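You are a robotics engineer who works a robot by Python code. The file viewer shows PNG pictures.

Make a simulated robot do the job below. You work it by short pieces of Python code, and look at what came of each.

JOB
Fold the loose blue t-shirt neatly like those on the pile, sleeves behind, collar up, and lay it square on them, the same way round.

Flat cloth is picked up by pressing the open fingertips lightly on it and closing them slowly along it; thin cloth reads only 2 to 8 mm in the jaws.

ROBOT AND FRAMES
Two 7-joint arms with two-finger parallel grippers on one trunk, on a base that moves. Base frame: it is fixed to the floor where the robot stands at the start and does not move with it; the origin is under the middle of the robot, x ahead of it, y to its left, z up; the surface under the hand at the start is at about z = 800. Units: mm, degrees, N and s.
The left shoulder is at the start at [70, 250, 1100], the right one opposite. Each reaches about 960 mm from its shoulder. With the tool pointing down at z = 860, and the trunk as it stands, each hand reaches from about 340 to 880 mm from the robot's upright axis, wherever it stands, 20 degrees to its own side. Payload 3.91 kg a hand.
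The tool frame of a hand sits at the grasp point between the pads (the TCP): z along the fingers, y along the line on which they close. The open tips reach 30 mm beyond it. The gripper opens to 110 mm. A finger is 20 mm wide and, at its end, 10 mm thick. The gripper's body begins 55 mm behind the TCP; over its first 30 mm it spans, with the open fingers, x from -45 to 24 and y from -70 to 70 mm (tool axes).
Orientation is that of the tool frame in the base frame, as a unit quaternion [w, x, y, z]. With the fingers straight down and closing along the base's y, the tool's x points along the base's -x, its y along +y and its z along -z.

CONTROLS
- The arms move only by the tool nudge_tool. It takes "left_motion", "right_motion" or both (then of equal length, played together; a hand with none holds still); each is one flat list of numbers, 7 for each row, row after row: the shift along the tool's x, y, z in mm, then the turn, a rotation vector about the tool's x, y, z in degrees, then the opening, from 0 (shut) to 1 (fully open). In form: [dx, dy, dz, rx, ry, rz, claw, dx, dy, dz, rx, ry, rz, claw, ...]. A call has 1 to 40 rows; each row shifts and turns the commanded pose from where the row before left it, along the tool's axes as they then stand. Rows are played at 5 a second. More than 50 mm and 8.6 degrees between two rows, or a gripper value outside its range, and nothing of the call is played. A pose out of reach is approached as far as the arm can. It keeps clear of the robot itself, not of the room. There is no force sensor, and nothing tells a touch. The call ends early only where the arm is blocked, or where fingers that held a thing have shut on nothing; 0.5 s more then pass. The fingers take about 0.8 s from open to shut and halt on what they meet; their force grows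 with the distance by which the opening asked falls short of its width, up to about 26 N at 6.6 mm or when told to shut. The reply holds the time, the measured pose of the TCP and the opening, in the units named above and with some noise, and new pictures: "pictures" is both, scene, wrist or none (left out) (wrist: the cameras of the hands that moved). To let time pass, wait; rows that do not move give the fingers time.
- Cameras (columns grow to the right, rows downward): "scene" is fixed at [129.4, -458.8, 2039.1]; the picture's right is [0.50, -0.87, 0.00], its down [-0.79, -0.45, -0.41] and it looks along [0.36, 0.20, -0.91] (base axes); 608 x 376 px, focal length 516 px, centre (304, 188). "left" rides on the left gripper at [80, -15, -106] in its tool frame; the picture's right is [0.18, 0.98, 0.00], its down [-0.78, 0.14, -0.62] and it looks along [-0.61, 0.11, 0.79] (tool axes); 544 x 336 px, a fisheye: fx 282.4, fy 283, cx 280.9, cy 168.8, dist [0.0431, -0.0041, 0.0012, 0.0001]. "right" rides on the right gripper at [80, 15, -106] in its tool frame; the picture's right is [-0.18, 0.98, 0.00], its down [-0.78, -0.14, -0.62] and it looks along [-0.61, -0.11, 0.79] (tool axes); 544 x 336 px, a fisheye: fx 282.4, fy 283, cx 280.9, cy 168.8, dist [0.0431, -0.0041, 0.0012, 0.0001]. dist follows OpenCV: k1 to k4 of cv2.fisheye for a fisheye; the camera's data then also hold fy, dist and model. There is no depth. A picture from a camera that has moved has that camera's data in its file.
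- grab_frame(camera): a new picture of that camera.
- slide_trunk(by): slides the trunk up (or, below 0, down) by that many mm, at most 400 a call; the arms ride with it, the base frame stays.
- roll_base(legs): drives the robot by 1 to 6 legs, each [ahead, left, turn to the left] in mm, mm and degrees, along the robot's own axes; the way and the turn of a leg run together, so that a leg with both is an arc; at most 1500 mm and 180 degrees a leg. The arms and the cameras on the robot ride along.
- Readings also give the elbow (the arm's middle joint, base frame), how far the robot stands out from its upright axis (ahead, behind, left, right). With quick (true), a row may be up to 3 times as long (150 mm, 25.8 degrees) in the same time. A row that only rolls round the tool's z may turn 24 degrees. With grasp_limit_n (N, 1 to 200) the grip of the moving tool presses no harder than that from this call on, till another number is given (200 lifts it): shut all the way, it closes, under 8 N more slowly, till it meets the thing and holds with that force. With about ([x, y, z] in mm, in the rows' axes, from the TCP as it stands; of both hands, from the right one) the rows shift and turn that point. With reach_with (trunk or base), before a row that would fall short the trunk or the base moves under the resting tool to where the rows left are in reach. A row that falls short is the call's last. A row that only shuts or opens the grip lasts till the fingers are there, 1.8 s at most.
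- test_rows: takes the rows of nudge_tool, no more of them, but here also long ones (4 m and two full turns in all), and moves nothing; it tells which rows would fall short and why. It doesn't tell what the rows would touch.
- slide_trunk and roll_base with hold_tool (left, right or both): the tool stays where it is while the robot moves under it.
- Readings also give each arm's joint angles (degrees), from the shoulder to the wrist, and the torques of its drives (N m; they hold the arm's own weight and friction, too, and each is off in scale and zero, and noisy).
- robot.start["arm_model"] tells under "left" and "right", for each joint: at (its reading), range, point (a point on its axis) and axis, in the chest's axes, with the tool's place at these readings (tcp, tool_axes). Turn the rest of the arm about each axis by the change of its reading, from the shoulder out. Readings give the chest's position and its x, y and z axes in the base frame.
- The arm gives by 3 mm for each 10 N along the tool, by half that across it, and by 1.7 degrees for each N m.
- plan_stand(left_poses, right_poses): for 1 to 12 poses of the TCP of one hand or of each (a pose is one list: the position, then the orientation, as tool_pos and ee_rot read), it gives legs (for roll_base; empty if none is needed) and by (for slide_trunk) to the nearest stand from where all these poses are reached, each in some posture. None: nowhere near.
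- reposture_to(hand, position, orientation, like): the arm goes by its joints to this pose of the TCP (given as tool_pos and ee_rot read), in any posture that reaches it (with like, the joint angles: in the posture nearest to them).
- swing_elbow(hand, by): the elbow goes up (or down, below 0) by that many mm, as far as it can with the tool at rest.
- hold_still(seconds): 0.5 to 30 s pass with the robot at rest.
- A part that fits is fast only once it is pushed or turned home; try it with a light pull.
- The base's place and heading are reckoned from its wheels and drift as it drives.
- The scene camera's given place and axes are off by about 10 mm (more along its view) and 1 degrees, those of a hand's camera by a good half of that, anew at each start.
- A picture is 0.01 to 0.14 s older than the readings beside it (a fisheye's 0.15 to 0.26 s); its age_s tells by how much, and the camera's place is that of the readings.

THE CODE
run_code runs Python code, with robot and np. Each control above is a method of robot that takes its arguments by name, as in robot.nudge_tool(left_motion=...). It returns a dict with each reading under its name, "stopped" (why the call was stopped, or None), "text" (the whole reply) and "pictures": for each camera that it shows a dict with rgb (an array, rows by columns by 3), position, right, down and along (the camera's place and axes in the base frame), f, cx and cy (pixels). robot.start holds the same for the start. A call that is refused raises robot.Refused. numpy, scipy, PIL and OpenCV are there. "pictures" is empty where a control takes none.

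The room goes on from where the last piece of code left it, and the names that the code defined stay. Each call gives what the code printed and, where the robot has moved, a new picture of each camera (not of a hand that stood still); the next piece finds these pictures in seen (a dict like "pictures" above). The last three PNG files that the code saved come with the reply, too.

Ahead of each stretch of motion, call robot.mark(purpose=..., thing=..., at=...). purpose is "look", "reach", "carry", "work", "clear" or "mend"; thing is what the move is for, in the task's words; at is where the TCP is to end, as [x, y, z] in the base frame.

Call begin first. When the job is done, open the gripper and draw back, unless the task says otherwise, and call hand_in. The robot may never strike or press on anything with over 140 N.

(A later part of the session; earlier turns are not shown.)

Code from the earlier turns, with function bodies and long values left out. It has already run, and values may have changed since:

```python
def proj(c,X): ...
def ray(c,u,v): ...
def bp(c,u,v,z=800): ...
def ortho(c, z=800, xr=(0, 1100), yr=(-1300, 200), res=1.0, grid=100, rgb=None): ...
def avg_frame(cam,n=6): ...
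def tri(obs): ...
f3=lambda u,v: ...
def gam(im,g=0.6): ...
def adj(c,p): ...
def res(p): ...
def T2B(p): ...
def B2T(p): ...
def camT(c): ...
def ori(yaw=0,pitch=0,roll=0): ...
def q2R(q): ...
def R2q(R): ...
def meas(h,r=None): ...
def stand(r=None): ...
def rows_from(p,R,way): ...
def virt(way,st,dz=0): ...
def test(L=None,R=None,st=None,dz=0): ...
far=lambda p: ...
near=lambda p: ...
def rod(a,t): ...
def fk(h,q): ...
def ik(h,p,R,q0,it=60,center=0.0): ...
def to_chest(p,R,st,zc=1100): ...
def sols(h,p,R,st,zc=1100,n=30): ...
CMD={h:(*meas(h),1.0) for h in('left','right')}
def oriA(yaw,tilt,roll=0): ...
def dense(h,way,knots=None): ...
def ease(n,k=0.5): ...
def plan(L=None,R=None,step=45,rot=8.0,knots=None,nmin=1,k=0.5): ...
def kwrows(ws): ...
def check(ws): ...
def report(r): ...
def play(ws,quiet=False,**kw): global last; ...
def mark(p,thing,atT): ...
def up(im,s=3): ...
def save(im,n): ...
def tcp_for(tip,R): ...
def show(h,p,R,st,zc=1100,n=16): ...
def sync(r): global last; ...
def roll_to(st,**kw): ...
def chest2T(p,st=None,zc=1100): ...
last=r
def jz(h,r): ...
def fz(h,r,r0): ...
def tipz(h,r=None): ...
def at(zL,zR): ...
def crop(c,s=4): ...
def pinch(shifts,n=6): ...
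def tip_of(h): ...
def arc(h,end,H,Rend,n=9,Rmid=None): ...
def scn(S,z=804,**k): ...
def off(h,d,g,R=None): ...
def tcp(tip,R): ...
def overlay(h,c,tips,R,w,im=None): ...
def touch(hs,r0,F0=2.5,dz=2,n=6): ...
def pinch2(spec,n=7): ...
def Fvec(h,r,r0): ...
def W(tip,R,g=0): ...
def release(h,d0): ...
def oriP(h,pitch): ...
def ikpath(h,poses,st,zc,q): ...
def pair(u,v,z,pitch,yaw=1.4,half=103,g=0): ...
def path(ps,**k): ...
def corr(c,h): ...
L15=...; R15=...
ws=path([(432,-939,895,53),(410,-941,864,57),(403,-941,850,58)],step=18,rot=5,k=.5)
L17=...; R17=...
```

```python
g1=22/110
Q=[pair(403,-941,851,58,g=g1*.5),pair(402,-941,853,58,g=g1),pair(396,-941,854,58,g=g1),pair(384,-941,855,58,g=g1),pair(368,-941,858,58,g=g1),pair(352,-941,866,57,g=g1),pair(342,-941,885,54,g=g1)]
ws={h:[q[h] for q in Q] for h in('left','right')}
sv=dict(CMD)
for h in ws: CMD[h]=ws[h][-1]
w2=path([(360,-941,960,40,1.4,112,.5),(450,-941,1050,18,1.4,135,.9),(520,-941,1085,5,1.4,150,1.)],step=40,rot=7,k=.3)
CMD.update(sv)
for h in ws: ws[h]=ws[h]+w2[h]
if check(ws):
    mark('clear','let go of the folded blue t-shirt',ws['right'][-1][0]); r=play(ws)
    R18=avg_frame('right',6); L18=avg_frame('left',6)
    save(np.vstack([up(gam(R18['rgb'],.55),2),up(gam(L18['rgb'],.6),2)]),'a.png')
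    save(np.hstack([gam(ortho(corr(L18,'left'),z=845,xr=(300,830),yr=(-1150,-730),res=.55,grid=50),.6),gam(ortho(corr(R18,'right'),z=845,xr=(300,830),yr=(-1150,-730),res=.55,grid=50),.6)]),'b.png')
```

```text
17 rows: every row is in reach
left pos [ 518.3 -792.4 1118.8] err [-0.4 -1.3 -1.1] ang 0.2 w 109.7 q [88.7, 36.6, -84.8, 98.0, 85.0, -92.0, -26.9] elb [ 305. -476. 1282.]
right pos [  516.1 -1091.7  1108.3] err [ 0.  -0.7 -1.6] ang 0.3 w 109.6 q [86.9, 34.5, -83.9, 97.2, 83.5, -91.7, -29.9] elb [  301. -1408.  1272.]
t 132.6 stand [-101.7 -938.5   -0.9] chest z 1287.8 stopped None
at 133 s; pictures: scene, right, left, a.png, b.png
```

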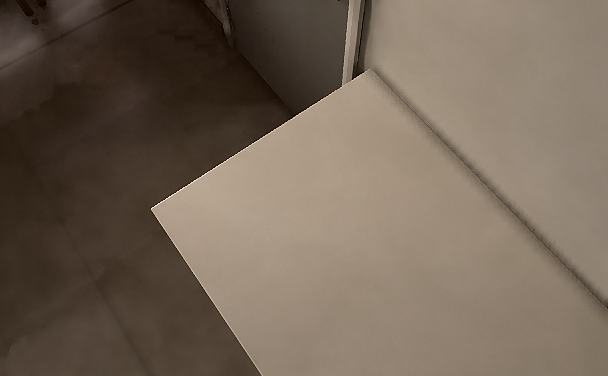

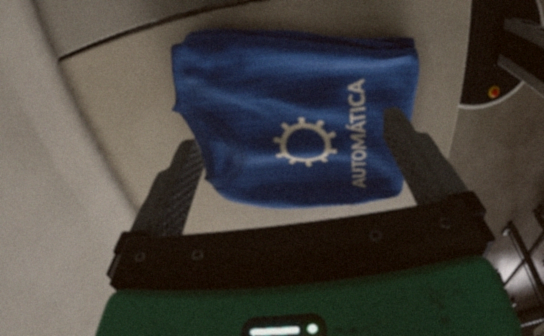

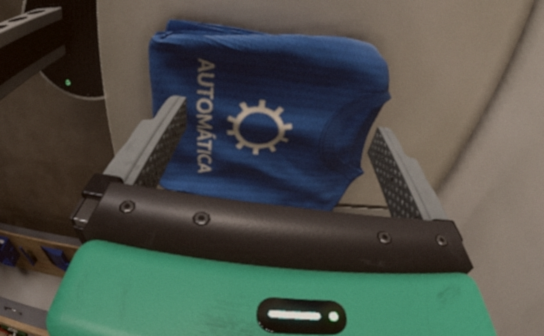

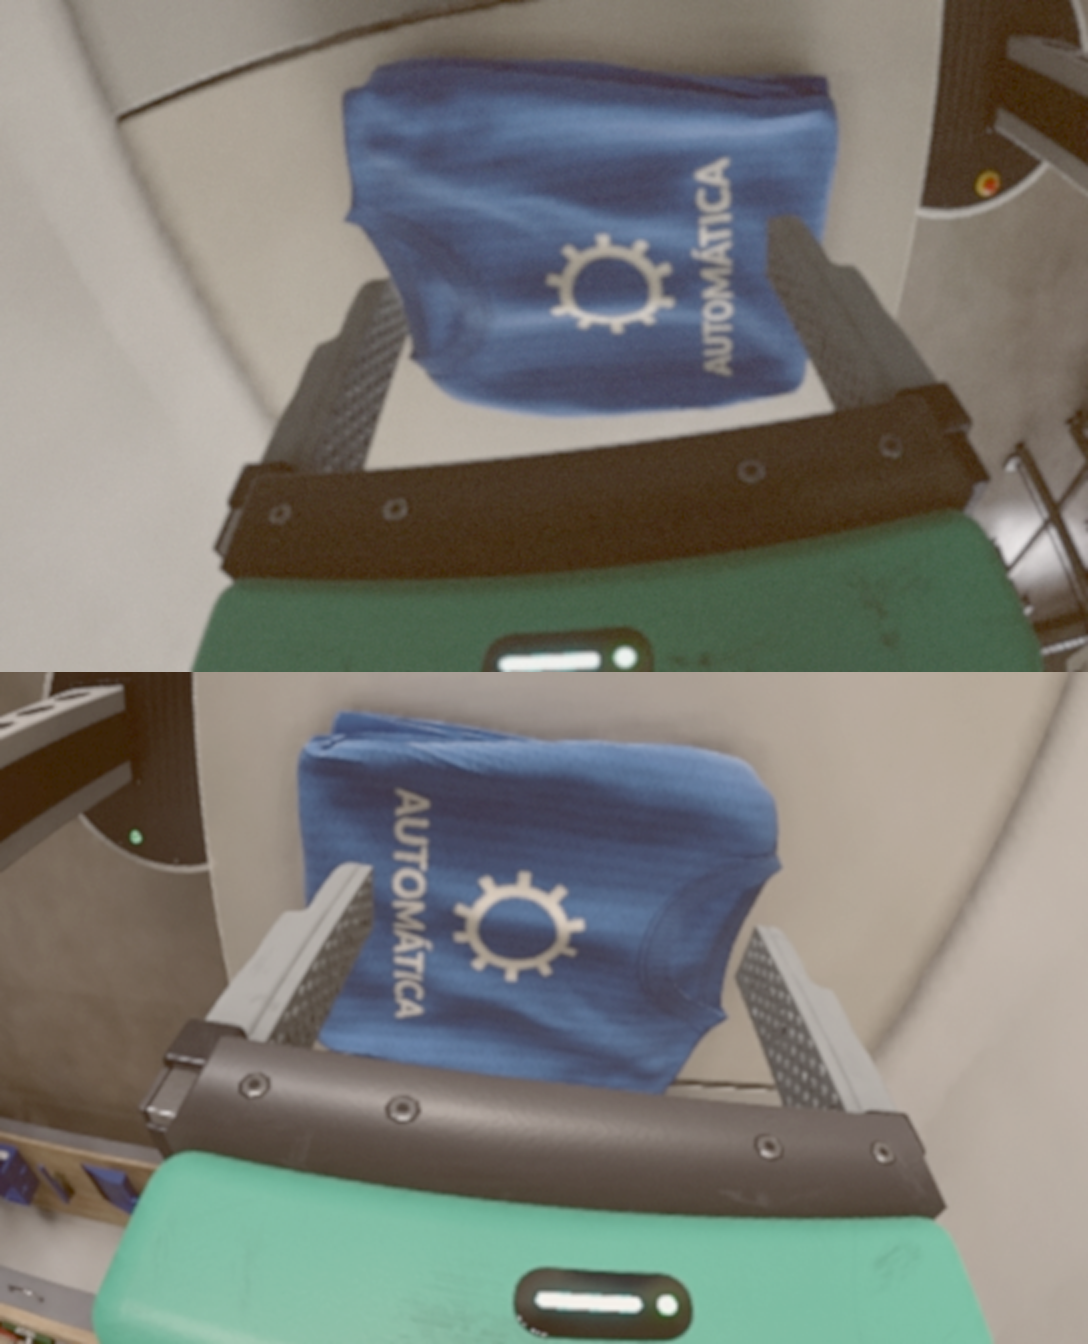

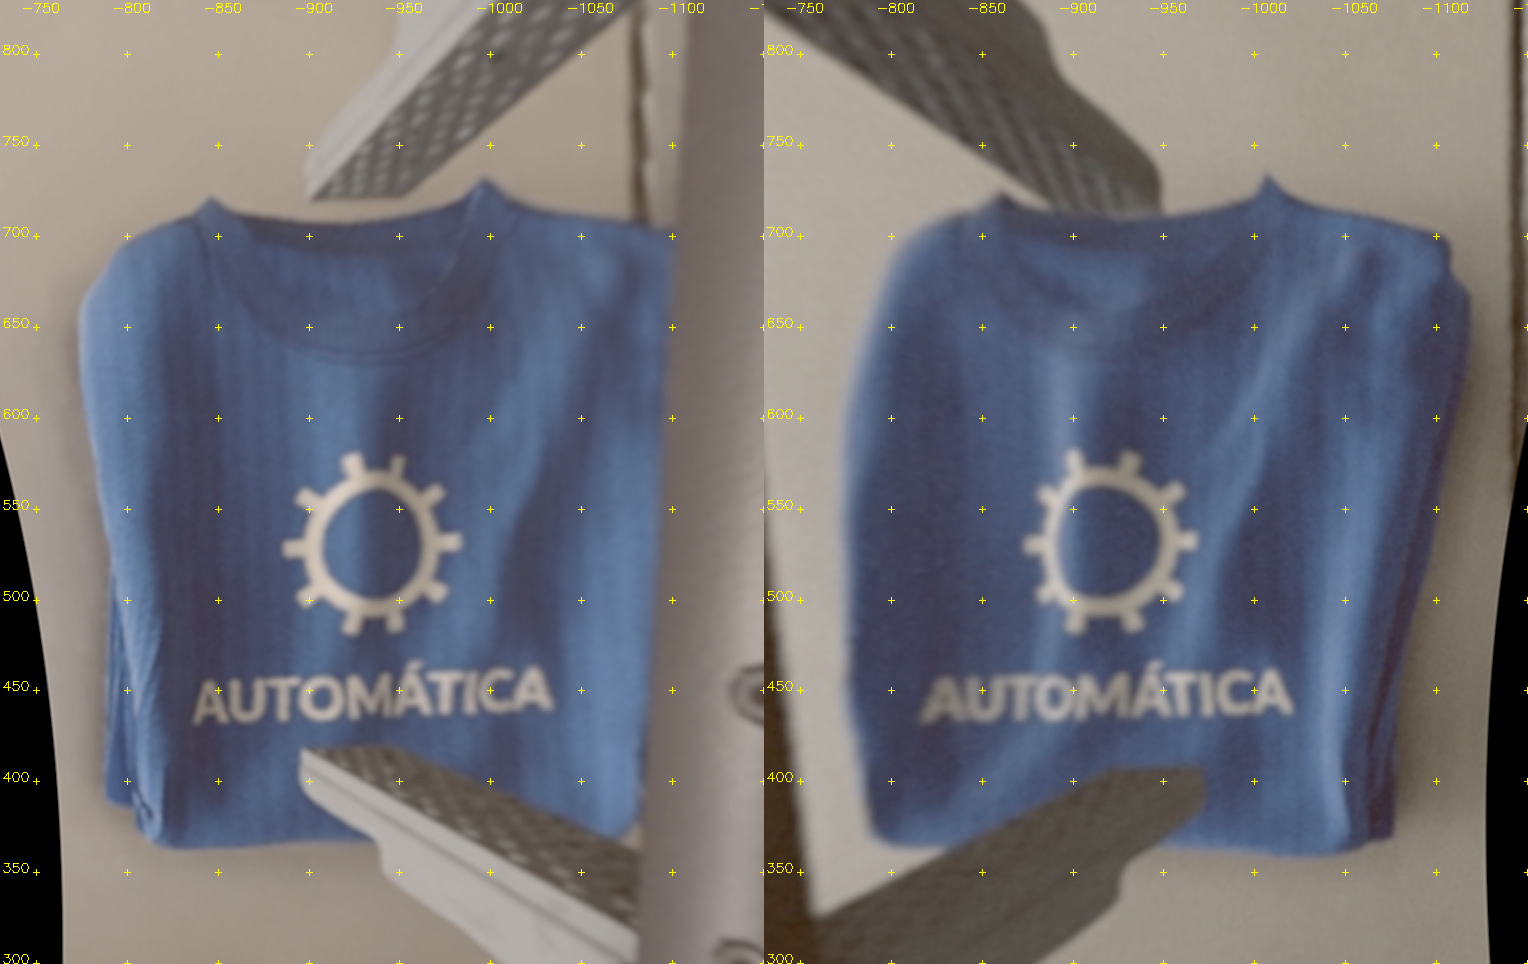

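```python
A18=corr(L18,'left');B18=corr(R18,'right');A17=corr(L17,'left');B17=corr(R17,'right')
print(A18['position'],B18['position'],A17['position'],B17['position'])
for n,o in dict(shoulderR=[(B18,(172,47)),(B17,(160,21))],hemR=[(B18,(189,35)),(B17,(191,9))],
   tipL=[(A18,(390.5,97.5)),(B18,(205,178))],tipR=[(A18,(362.5,172.5)),(B18,(172.5,109.5))],
   gear=[(A18,(259.5,127.5)),(B18,(305,142))],A=[(A18,(199,59)),(B18,(365,187.5))],A2=[(A18,(198,172)),(B18,(364,79.5))]).items():
    X,e=tri(o); print(n,X.round(),e)
# plane-sweep heights
def gray(c): 
    g=c['rgb'].astype(np.float32); return np.log(g[...,0]+5)
save(np.hstack([up(gam(R18['rgb'][10:220,150:440],.5),3),up(gam(L18['rgb'][10:220,130:420],.55),3)]),'a.png')
save(np.hstack([up(gam(R17['rgb'][0:150,140:390],.45),4)[:, :900],up(gam(L17['rgb'][0:150,190:415],.55),4)]),'b.png')
```

```text
[ 488.71 -717.42 1217.5 ] [  498.44 -1168.48  1218.1 ] [ 274.67 -767.    910.3 ] [  283.49 -1123.28   911.4 ]
shoulderR [  693. -1101.   854.] [array([1. , 3.5]), array([-0.7, -3.7])]
hemR [  683. -1104.   811.] [array([1. , 3.8]), array([-0.7, -4.4])]
tipL [ 731. -851.  831.] [array([0.1, 0. ]), array([ 0.1, -0.1])]
tipR [  738. -1003.   836.] [array([0.3, 0.1]), array([ 0.3, -0.1])]
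gear [ 531. -928.  854.] [array([-0.2, -0. ]), array([-0.2,  0. ])]
A [ 436. -832.  863.] [array([-0.2, -0. ]), array([-0.1, -0. ])]
A2 [  441. -1024.   857.] [array([-0.9, -0. ]), array([-1.1,  0. ])]
at 133 s; pictures: a.png, b.png
```

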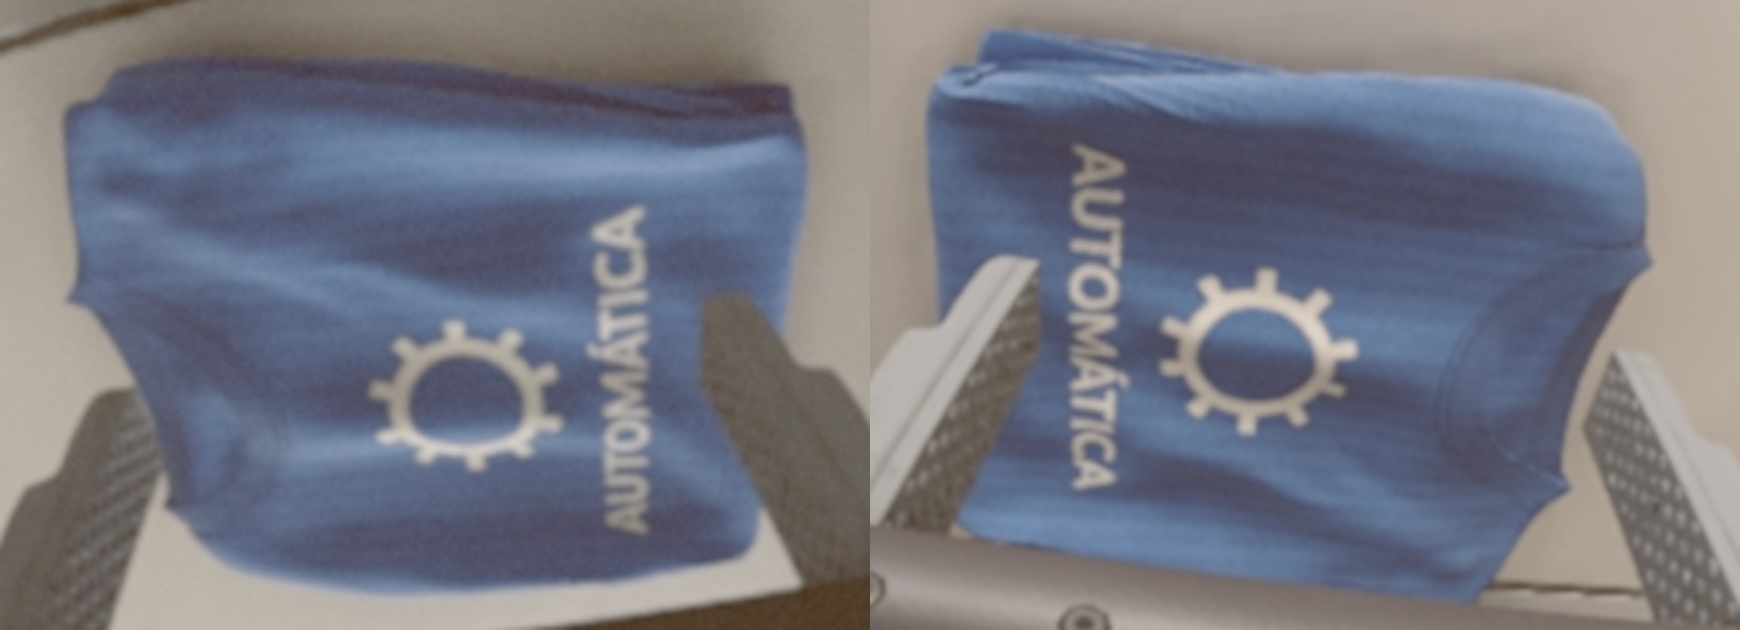

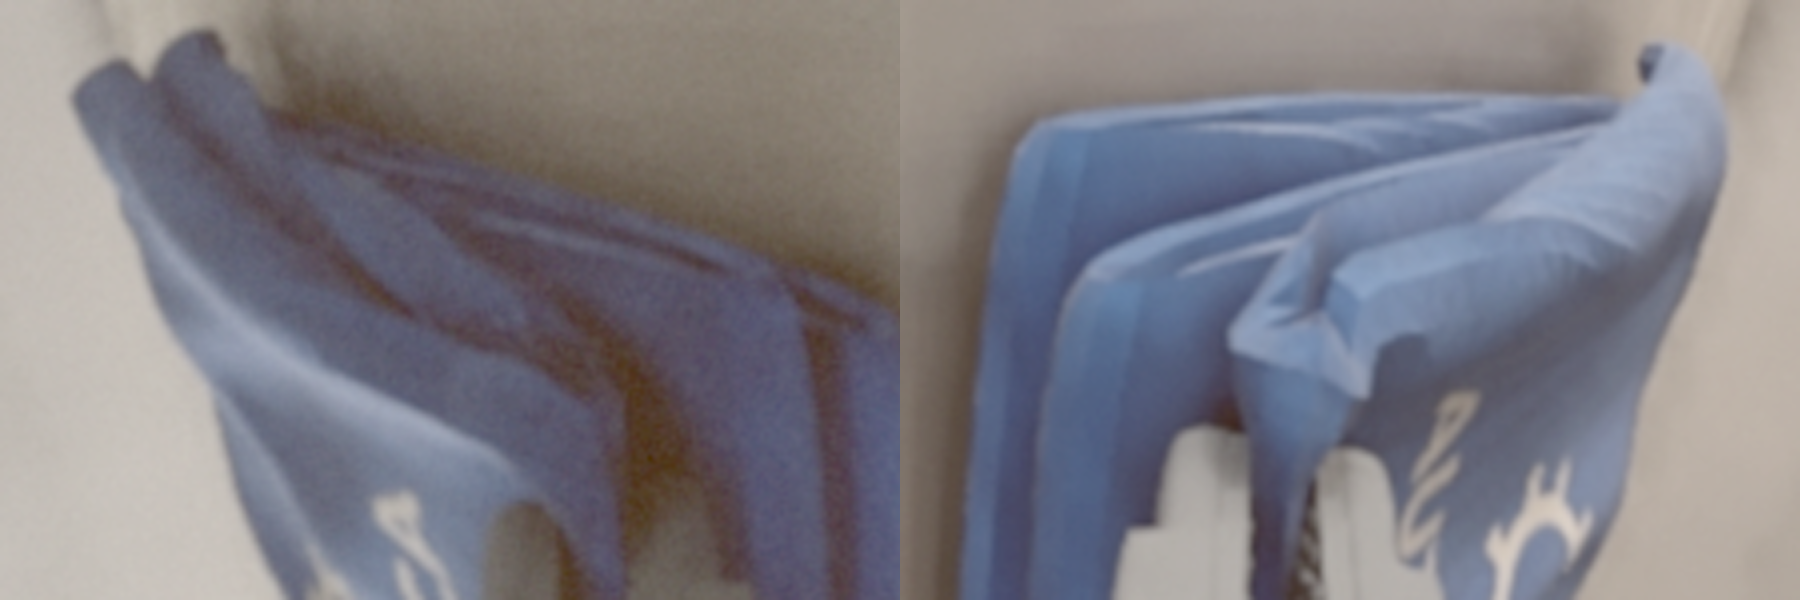

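```python
g4=70/110
RL2=ori(-90,0,-8); RR2=ori(90,0,8)
ws=plan(L=[W([610,-760,950],RL2,g4),W([630,-750,868],RL2,g4)],R=[W([610,-1122,940],RR2,g4),W([630,-1130,862],RR2,g4)],step=40)
if check(ws):
    mark('work','square the sides of the folded blue t-shirt on the pile',ws['right'][-1][0]); r0=play(ws)
    R19=avg_frame('right',6); L19=avg_frame('left',6)
    save(np.vstack([up(gam(R19['rgb'],.5),2),up(gam(L19['rgb'],.55),2)]),'a.png')
    save(np.hstack([gam(ortho(camT(L19),z=845,xr=(330,800),yr=(-950,-700),res=.5,grid=50),.55),gam(ortho(camT(R19),z=835,xr=(330,800),yr=(-1180,-930),res=.5,grid=50),.5)]),'b.png')
```

```text
8 rows: every row is in reach
left pos [ 629.2 -748.   898.3] err [-0.8 -2.2  0.6] ang 0.2 w 71.2 q [71.3, 27.5, -86.3, 60.9, 84.5, -72.8, -56.8] elb [ 317. -532. 1174.]
right pos [  629.8 -1134.8   891.8] err [-0.2 -0.7  0.1] ang 0.2 w 71.6 q [70.3, 24.4, -84.9, 58.0, 83.2, -73.4, -58.4] elb [  314. -1345.  1165.]
t 135.4 stand [-101.7 -938.5   -0.9] chest z 1288.8 stopped None
at 135 s; pictures: scene, right, left, a.png, b.png
```

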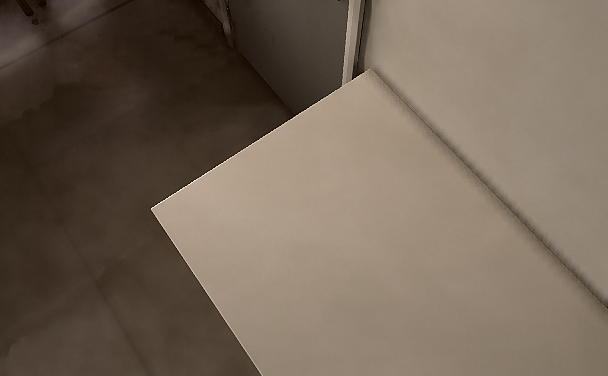

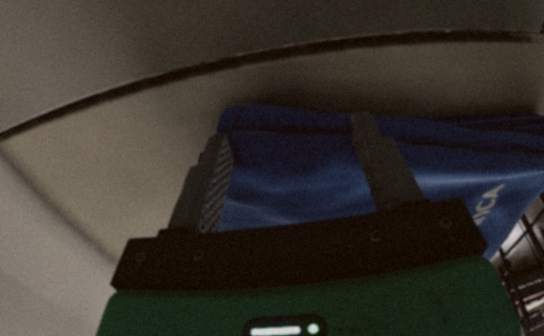

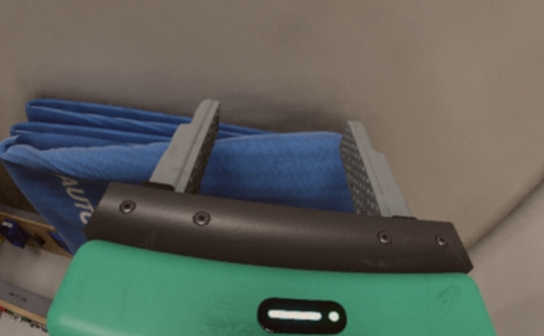

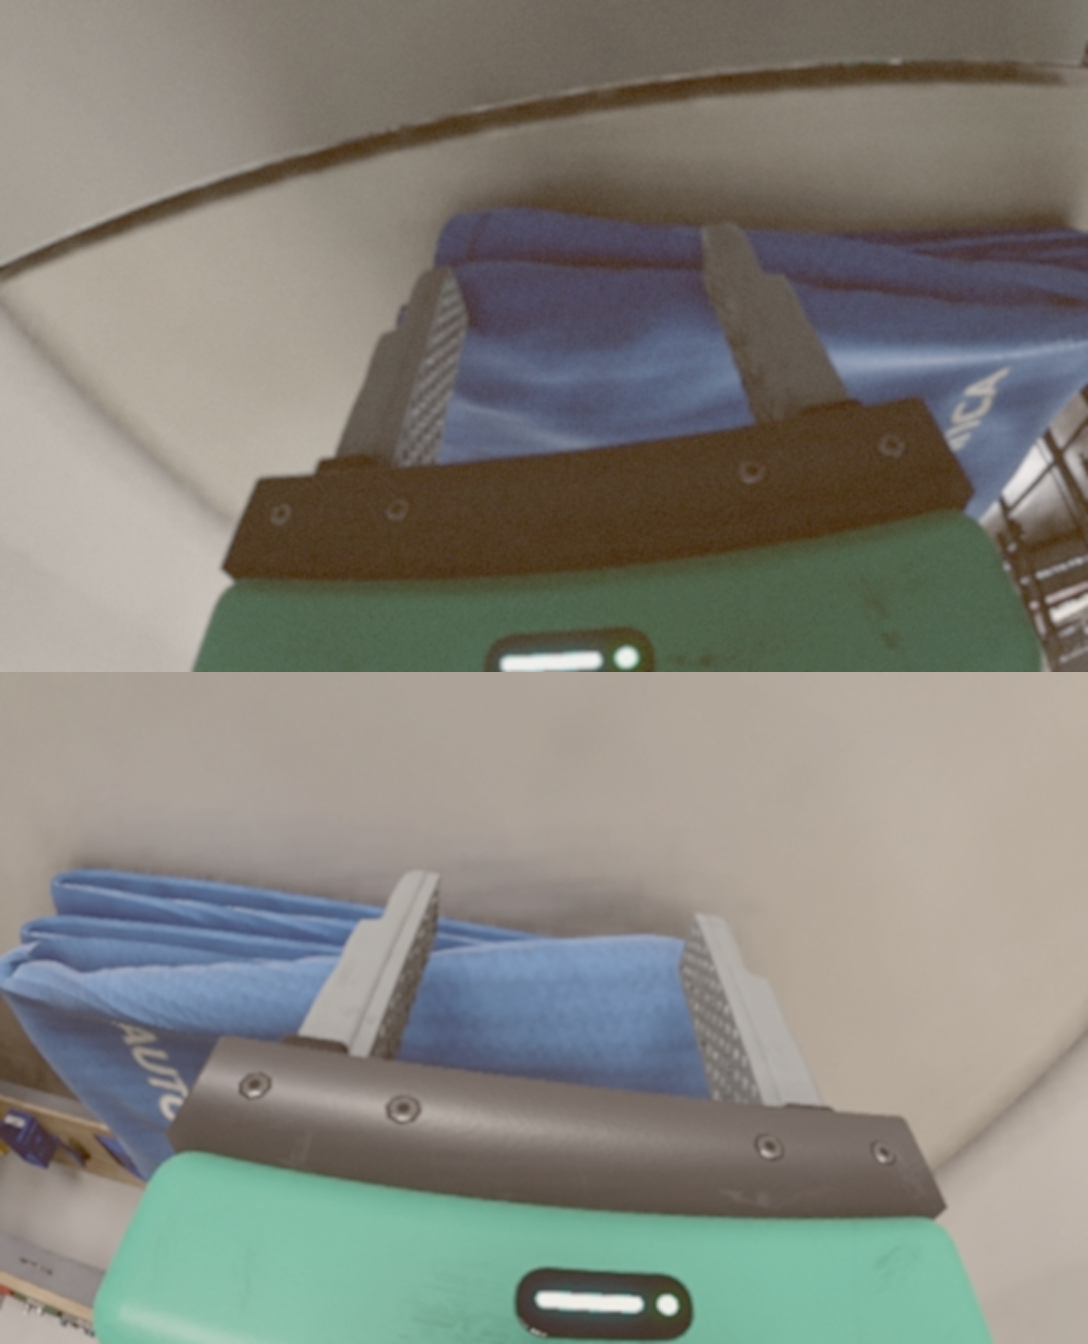

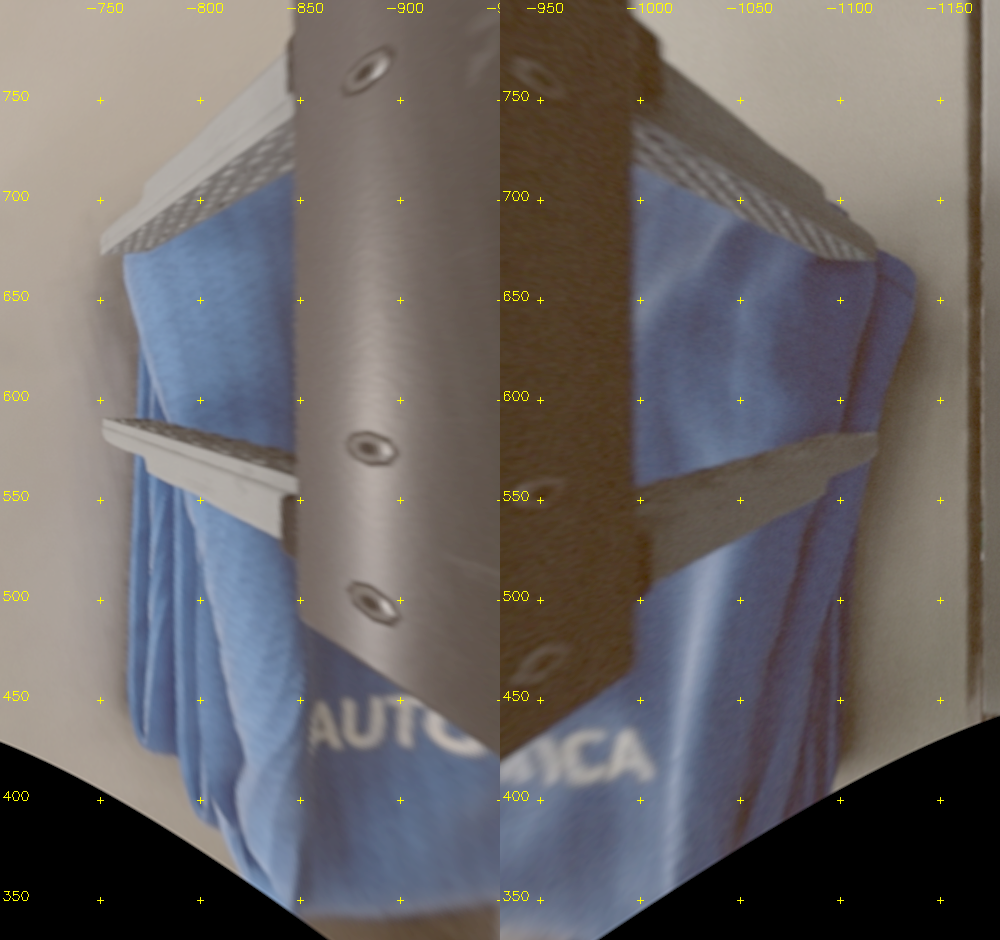

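```python
RL3=ori(-90,0,-18); RR3=ori(90,0,24)
wl=[W([626,-750,838],RL3,g4),W([625,-754,824],RL3,g4),W([625,-766,822],RL3,g4),W([625,-779,822],RL3,g4),W([625,-791,825],RL3,g4)]
wr=[W([624,-1137,822],RR3,g4),W([622,-1134,803],RR3,g4),W([622,-1117,802],RR3,g4),W([622,-1098,811],RR3,g4),W([622,-1082,823],RR3,g4)]
ws=plan(L=wl,R=wr,knots=[0,1.6,2.6,3.7,5,6.3],step=16,rot=6,k=.3)
if check(ws):
    r=play(ws)
    R20=avg_frame('right',5); L20=avg_frame('left',5)
    save(np.vstack([up(gam(R20['rgb'],.5),2),up(gam(L20['rgb'],.55),2)]),'a.png')
```

```text
11 rows: every row is in reach
left pos [ 625.9 -775.   852.5] err [ 0.9  6.8 -1. ] ang 1.7 w 70.0 q [65.9, 25.6, -83.2, 56.8, 88.7, -65.9, -61.1] elb [ 310. -543. 1139.]
right pos [  622.6 -1103.6   848.6] err [ 0.6 -9.4 -1.8] ang 1.0 w 68.6 q [63.4, 23.6, -78.8, 54.3, 91.7, -65.2, -67.0] elb [  299. -1341.  1124.]
t 138.2 stand [-101.7 -938.5   -0.9] chest z 1287.7 stopped None
at 140 s; pictures: scene, right, left, a.png
```

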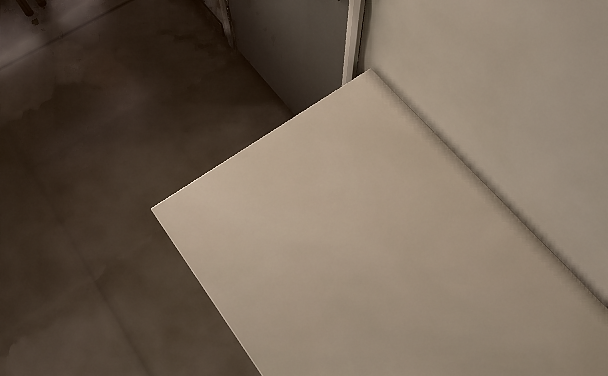

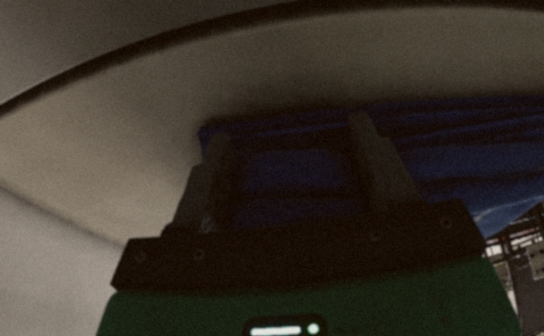

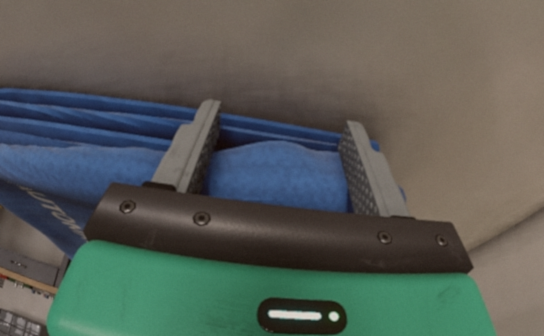

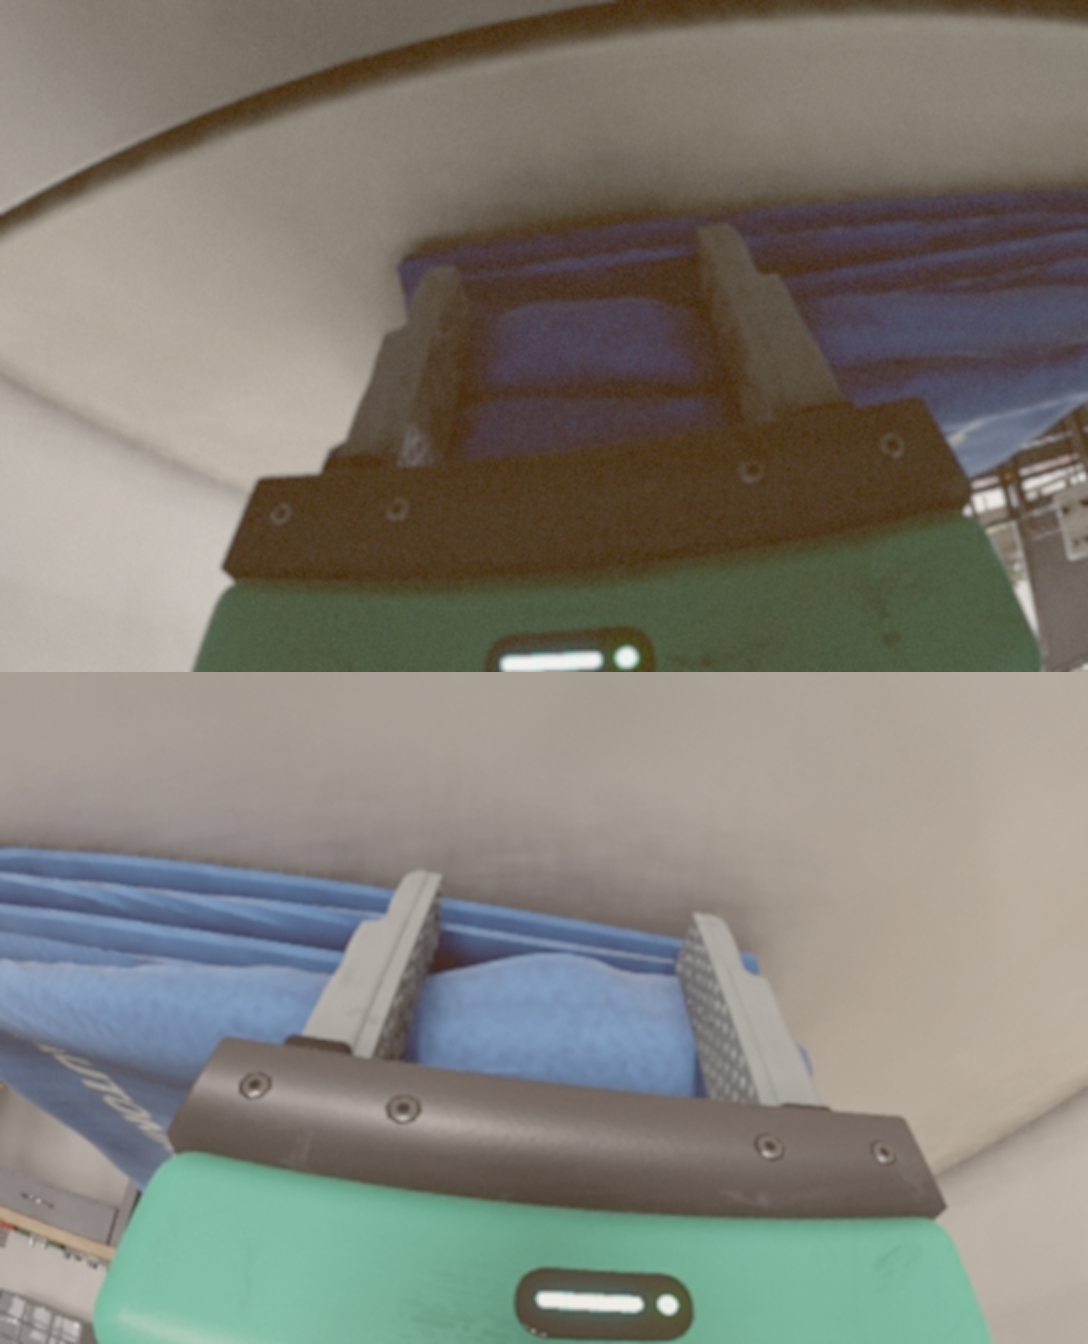

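```python
wl=[W([625,-772,826],RL3,g4),W([625,-754,832],RL3,g4),W([615,-745,880],RL2,g4),W([560,-775,1010],ori(-90,2,-3),.9),W([535,-792,1085],ori(-89,3,0),1)]
wr=[W([622,-1103,822],RR3,g4),W([622,-1122,828],RR3,g4),W([612,-1132,875],ori(90,0,16),g4),W([555,-1105,1000],ori(90,2,5),.9),W([530,-1090,1075],ori(91,3,0),1)]
ws=plan(L=wl,R=wr,knots=[0,1,2,3.6,6.6,8.4],step=45,k=.2)
if check(ws):
    mark('clear','draw back from the folded blue t-shirt',ws['right'][-1][0]); r=play(ws)
    R21=avg_frame('right',6); L21=avg_frame('left',6)
    save(np.hstack([up(gam(R21['rgb'][10:220,140:430],.5),3),up(gam(L21['rgb'][10:220,125:415],.55),3)]),'a.png')
    save(np.hstack([gam(ortho(corr(L21,'left'),z=845,xr=(300,830),yr=(-1150,-730),res=.55,grid=50),.6),gam(ortho(corr(R21,'right'),z=845,xr=(300,830),yr=(-1150,-730),res=.55,grid=50),.6)]),'b.png')
```

```text
11 rows: every row is in reach
left pos [ 532.1 -793.7 1115.8] err [-1.3 -1.7  0.8] ang 0.3 w 109.4 q [88.3, 34.8, -84.6, 93.6, 86.3, -93.0, -29.7] elb [ 312. -487. 1280.]
right pos [  526.9 -1090.7  1104.4] err [-1.6 -0.7 -0.6] ang 0.4 w 109.7 q [86.6, 33.0, -83.8, 93.5, 84.7, -92.5, -31.7] elb [  306. -1400.  1270.]
t 142.9 stand [-101.7 -938.5   -0.9] chest z 1287.8 stopped None
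at 143 s; pictures: scene, right, left, a.png, b.png
```

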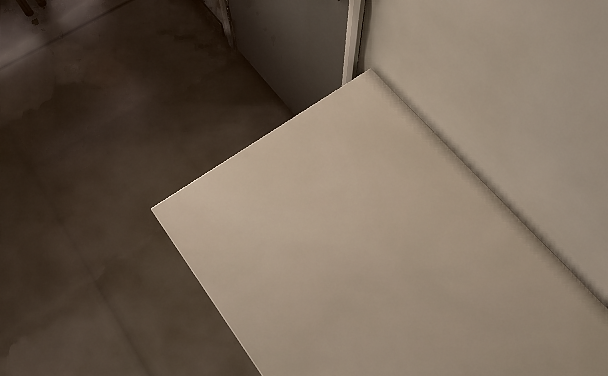

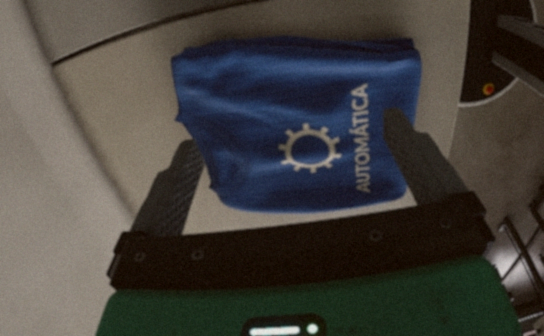

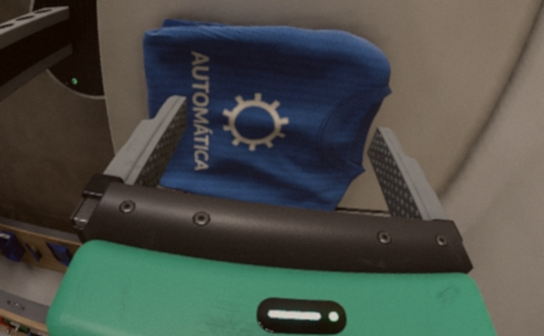

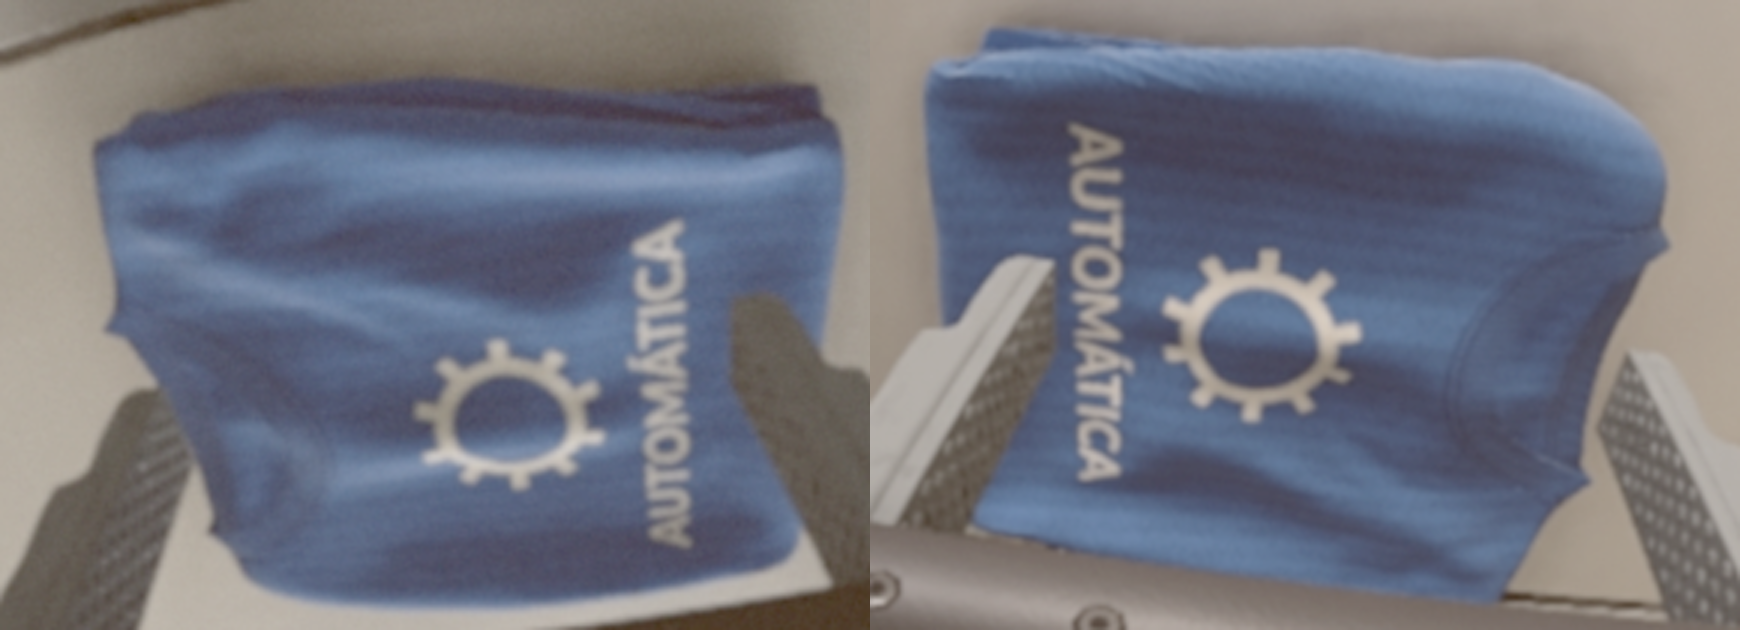

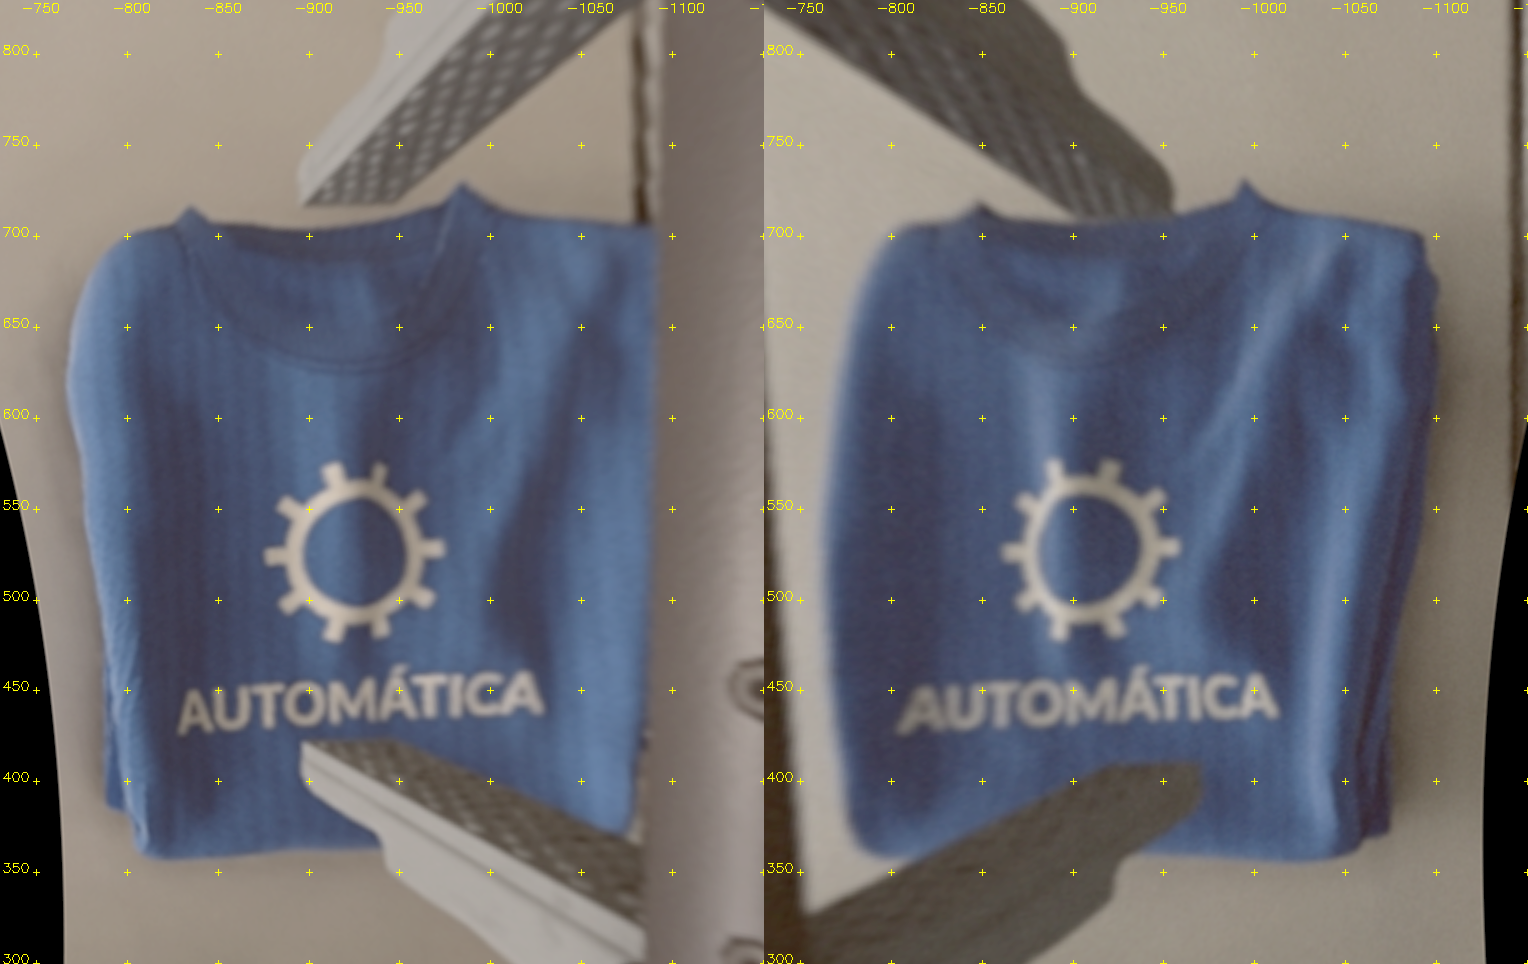

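```python
from scipy.ndimage import gaussian_filter
def hmap(Lc,Rc,xr=(340,760),yr=(-1130,-740),zs=np.arange(815,895,2.)):
    A=corr(Lc,'left');B=corr(Rc,'right'); sc=[]
    def f(c): 
        g=c['rgb'].astype(np.float32); return np.log(g[...,1]+g[...,2]+g[...,0]+10)
    fa,fb=f(A),f(B)
    for z in zs:
        a=ortho(A,z,xr,yr,2,0,rgb=fa); b=ortho(B,z,xr,yr,2,0,rgb=fb)
        a=gaussian_filter(a,1)-gaussian_filter(a,9); b=gaussian_filter(b,1)-gaussian_filter(b,9)
        s=(9,6); sc.append(gaussian_filter(a*b,s)/np.sqrt(gaussian_filter(a*a,s)*gaussian_filter(b*b,s)+1e-9))
    sc=np.array(sc); return zs[sc.argmax(0)],sc.max(0)
for nm,(a,b) in dict(before=(L18,R18),now=(L21,R21)).items():
    H,Q=hmap(a,b); print(nm,'   v:',[ -800-20*j for j in range(14)])
    for u in range(690,390,-40):
        i=(760-u)//2; print(u,[int(H[i,(60+20*j)//2]) if Q[i,(60+20*j)//2]>.55 else 0 for j in range(14)])
A21=corr(L21,'left');B21=corr(R21,'right')
for n,o in dict(tipL=[(A21,(391.3,92)),(B21,(210,187))],tipR=[(A21,(364.5,170.5)),(B21,(175,119.5))],gear=[(A21,(254.5,122)),(B21,(309.7,149))]).items():
    X,e=tri(o); print(n,X.round(),e)
```

```text
before    v: [-800, -820, -840, -860, -880, -900, -920, -940, -960, -980, -1000, -1020, -1040, -1060]
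690 [0, 845, 847, 835, 841, 841, 845, 847, 845, 843, 843, 843, 851, 855]
650 [857, 857, 855, 853, 851, 853, 857, 857, 857, 855, 855, 859, 859, 859]
610 [863, 863, 855, 855, 855, 861, 863, 861, 859, 857, 859, 861, 861, 861]
570 [867, 867, 855, 855, 857, 861, 863, 859, 857, 857, 861, 861, 859, 859]
530 [869, 871, 857, 857, 857, 857, 861, 857, 857, 857, 863, 861, 859, 861]
490 [873, 873, 873, 857, 857, 859, 861, 857, 857, 859, 859, 857, 857, 863]
450 [873, 873, 859, 857, 857, 859, 859, 857, 857, 857, 857, 857, 859, 865]
410 [0, 871, 869, 859, 815, 0, 0, 0, 867, 857, 857, 857, 865, 867]
now    v: [-800, -820, -840, -860, -880, -900, -920, -940, -960, -980, -1000, -1020, -1040, -1060]
690 [847, 849, 831, 831, 837, 849, 853, 0, 841, 843, 845, 851, 859, 0]
650 [855, 855, 853, 853, 853, 855, 857, 857, 857, 855, 857, 863, 863, 861]
610 [861, 859, 855, 855, 857, 863, 863, 861, 857, 857, 861, 863, 863, 861]
570 [867, 867, 857, 857, 859, 863, 863, 857, 857, 859, 861, 861, 859, 859]
530 [869, 869, 857, 857, 857, 859, 861, 859, 857, 861, 861, 859, 859, 863]
490 [871, 871, 859, 857, 859, 861, 861, 859, 859, 863, 859, 859, 861, 865]
450 [871, 865, 859, 859, 857, 857, 857, 855, 855, 857, 857, 859, 863, 867]
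410 [869, 871, 867, 859, 823, 0, 0, 0, 885, 857, 857, 861, 867, 869]
tipL [ 724. -838.  833.] [array([-0.1, -0. ]), array([-0.1,  0.1])]
tipR [ 735. -990.  836.] [array([0.1, 0.1]), array([ 0.1, -0. ])]
gear [ 526. -917.  855.] [array([0.4, 0.1]), array([ 0.3, -0. ])]
at 143 s; pictures: none, as the robot has not moved
```

```python
g5=85/110; RL0=ori(-90,0,0); RR0=ori(90,0,0)
def Lc(v,z,u=622,g=g5): return W([u+5,v+5,z+5],RL0,g)
def Rc_(v,z,u=622,g=g5): return W([u-3,v-5,z-5],RR0,g)
wa=plan(L=[Lc(-756,930,610),Lc(-748,826)],R=[Rc_(-1116,930,610),Rc_(-1120,818)],step=40,k=.7)
sv=dict(CMD)
for h in wa: CMD[h]=wa[h][-1]
wb=plan(L=[Lc(-760,824),Lc(-773,833),Lc(-784,843),Lc(-802,843)],R=[Rc_(-1108,817),Rc_(-1098,830),Rc_(-1090,843),Rc_(-1070,843)],knots=[0,1,2.2,3.4,5],step=11,k=.2)
CMD.update(sv)
ws={h:wa[h]+wb[h] for h in wa}
if check(ws):
    mark('work','square the sides of the folded blue t-shirt on the pile',ws['right'][-1][0]); r=play(ws)
    R22=avg_frame('right',4); L22=avg_frame('left',4)
    save(np.vstack([up(gam(R22['rgb'],.5),2),up(gam(L22['rgb'],.55),2)]),'a.png')
```

```text
18 rows: every row is in reach
left pos [ 625.3 -798.8  879.9] err [-1.7 -1.8  1.9] ang 0.6 w 85.3 q [71.5, 19.7, -89.6, 58.1, 77.5, -75.7, -49.1] elb [ 334. -583. 1168.]
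right pos [  618.3 -1075.2   868.3] err [-0.7 -0.2  0.3] ang 0.4 w 84.6 q [70.3, 16.7, -89.3, 56.5, 76.5, -75.0, -49.0] elb [  329. -1294.  1159.]
t 147.0 stand [-101.7 -938.5   -0.9] chest z 1288.8 stopped None
at 147 s; pictures: scene, right, left, a.png
```

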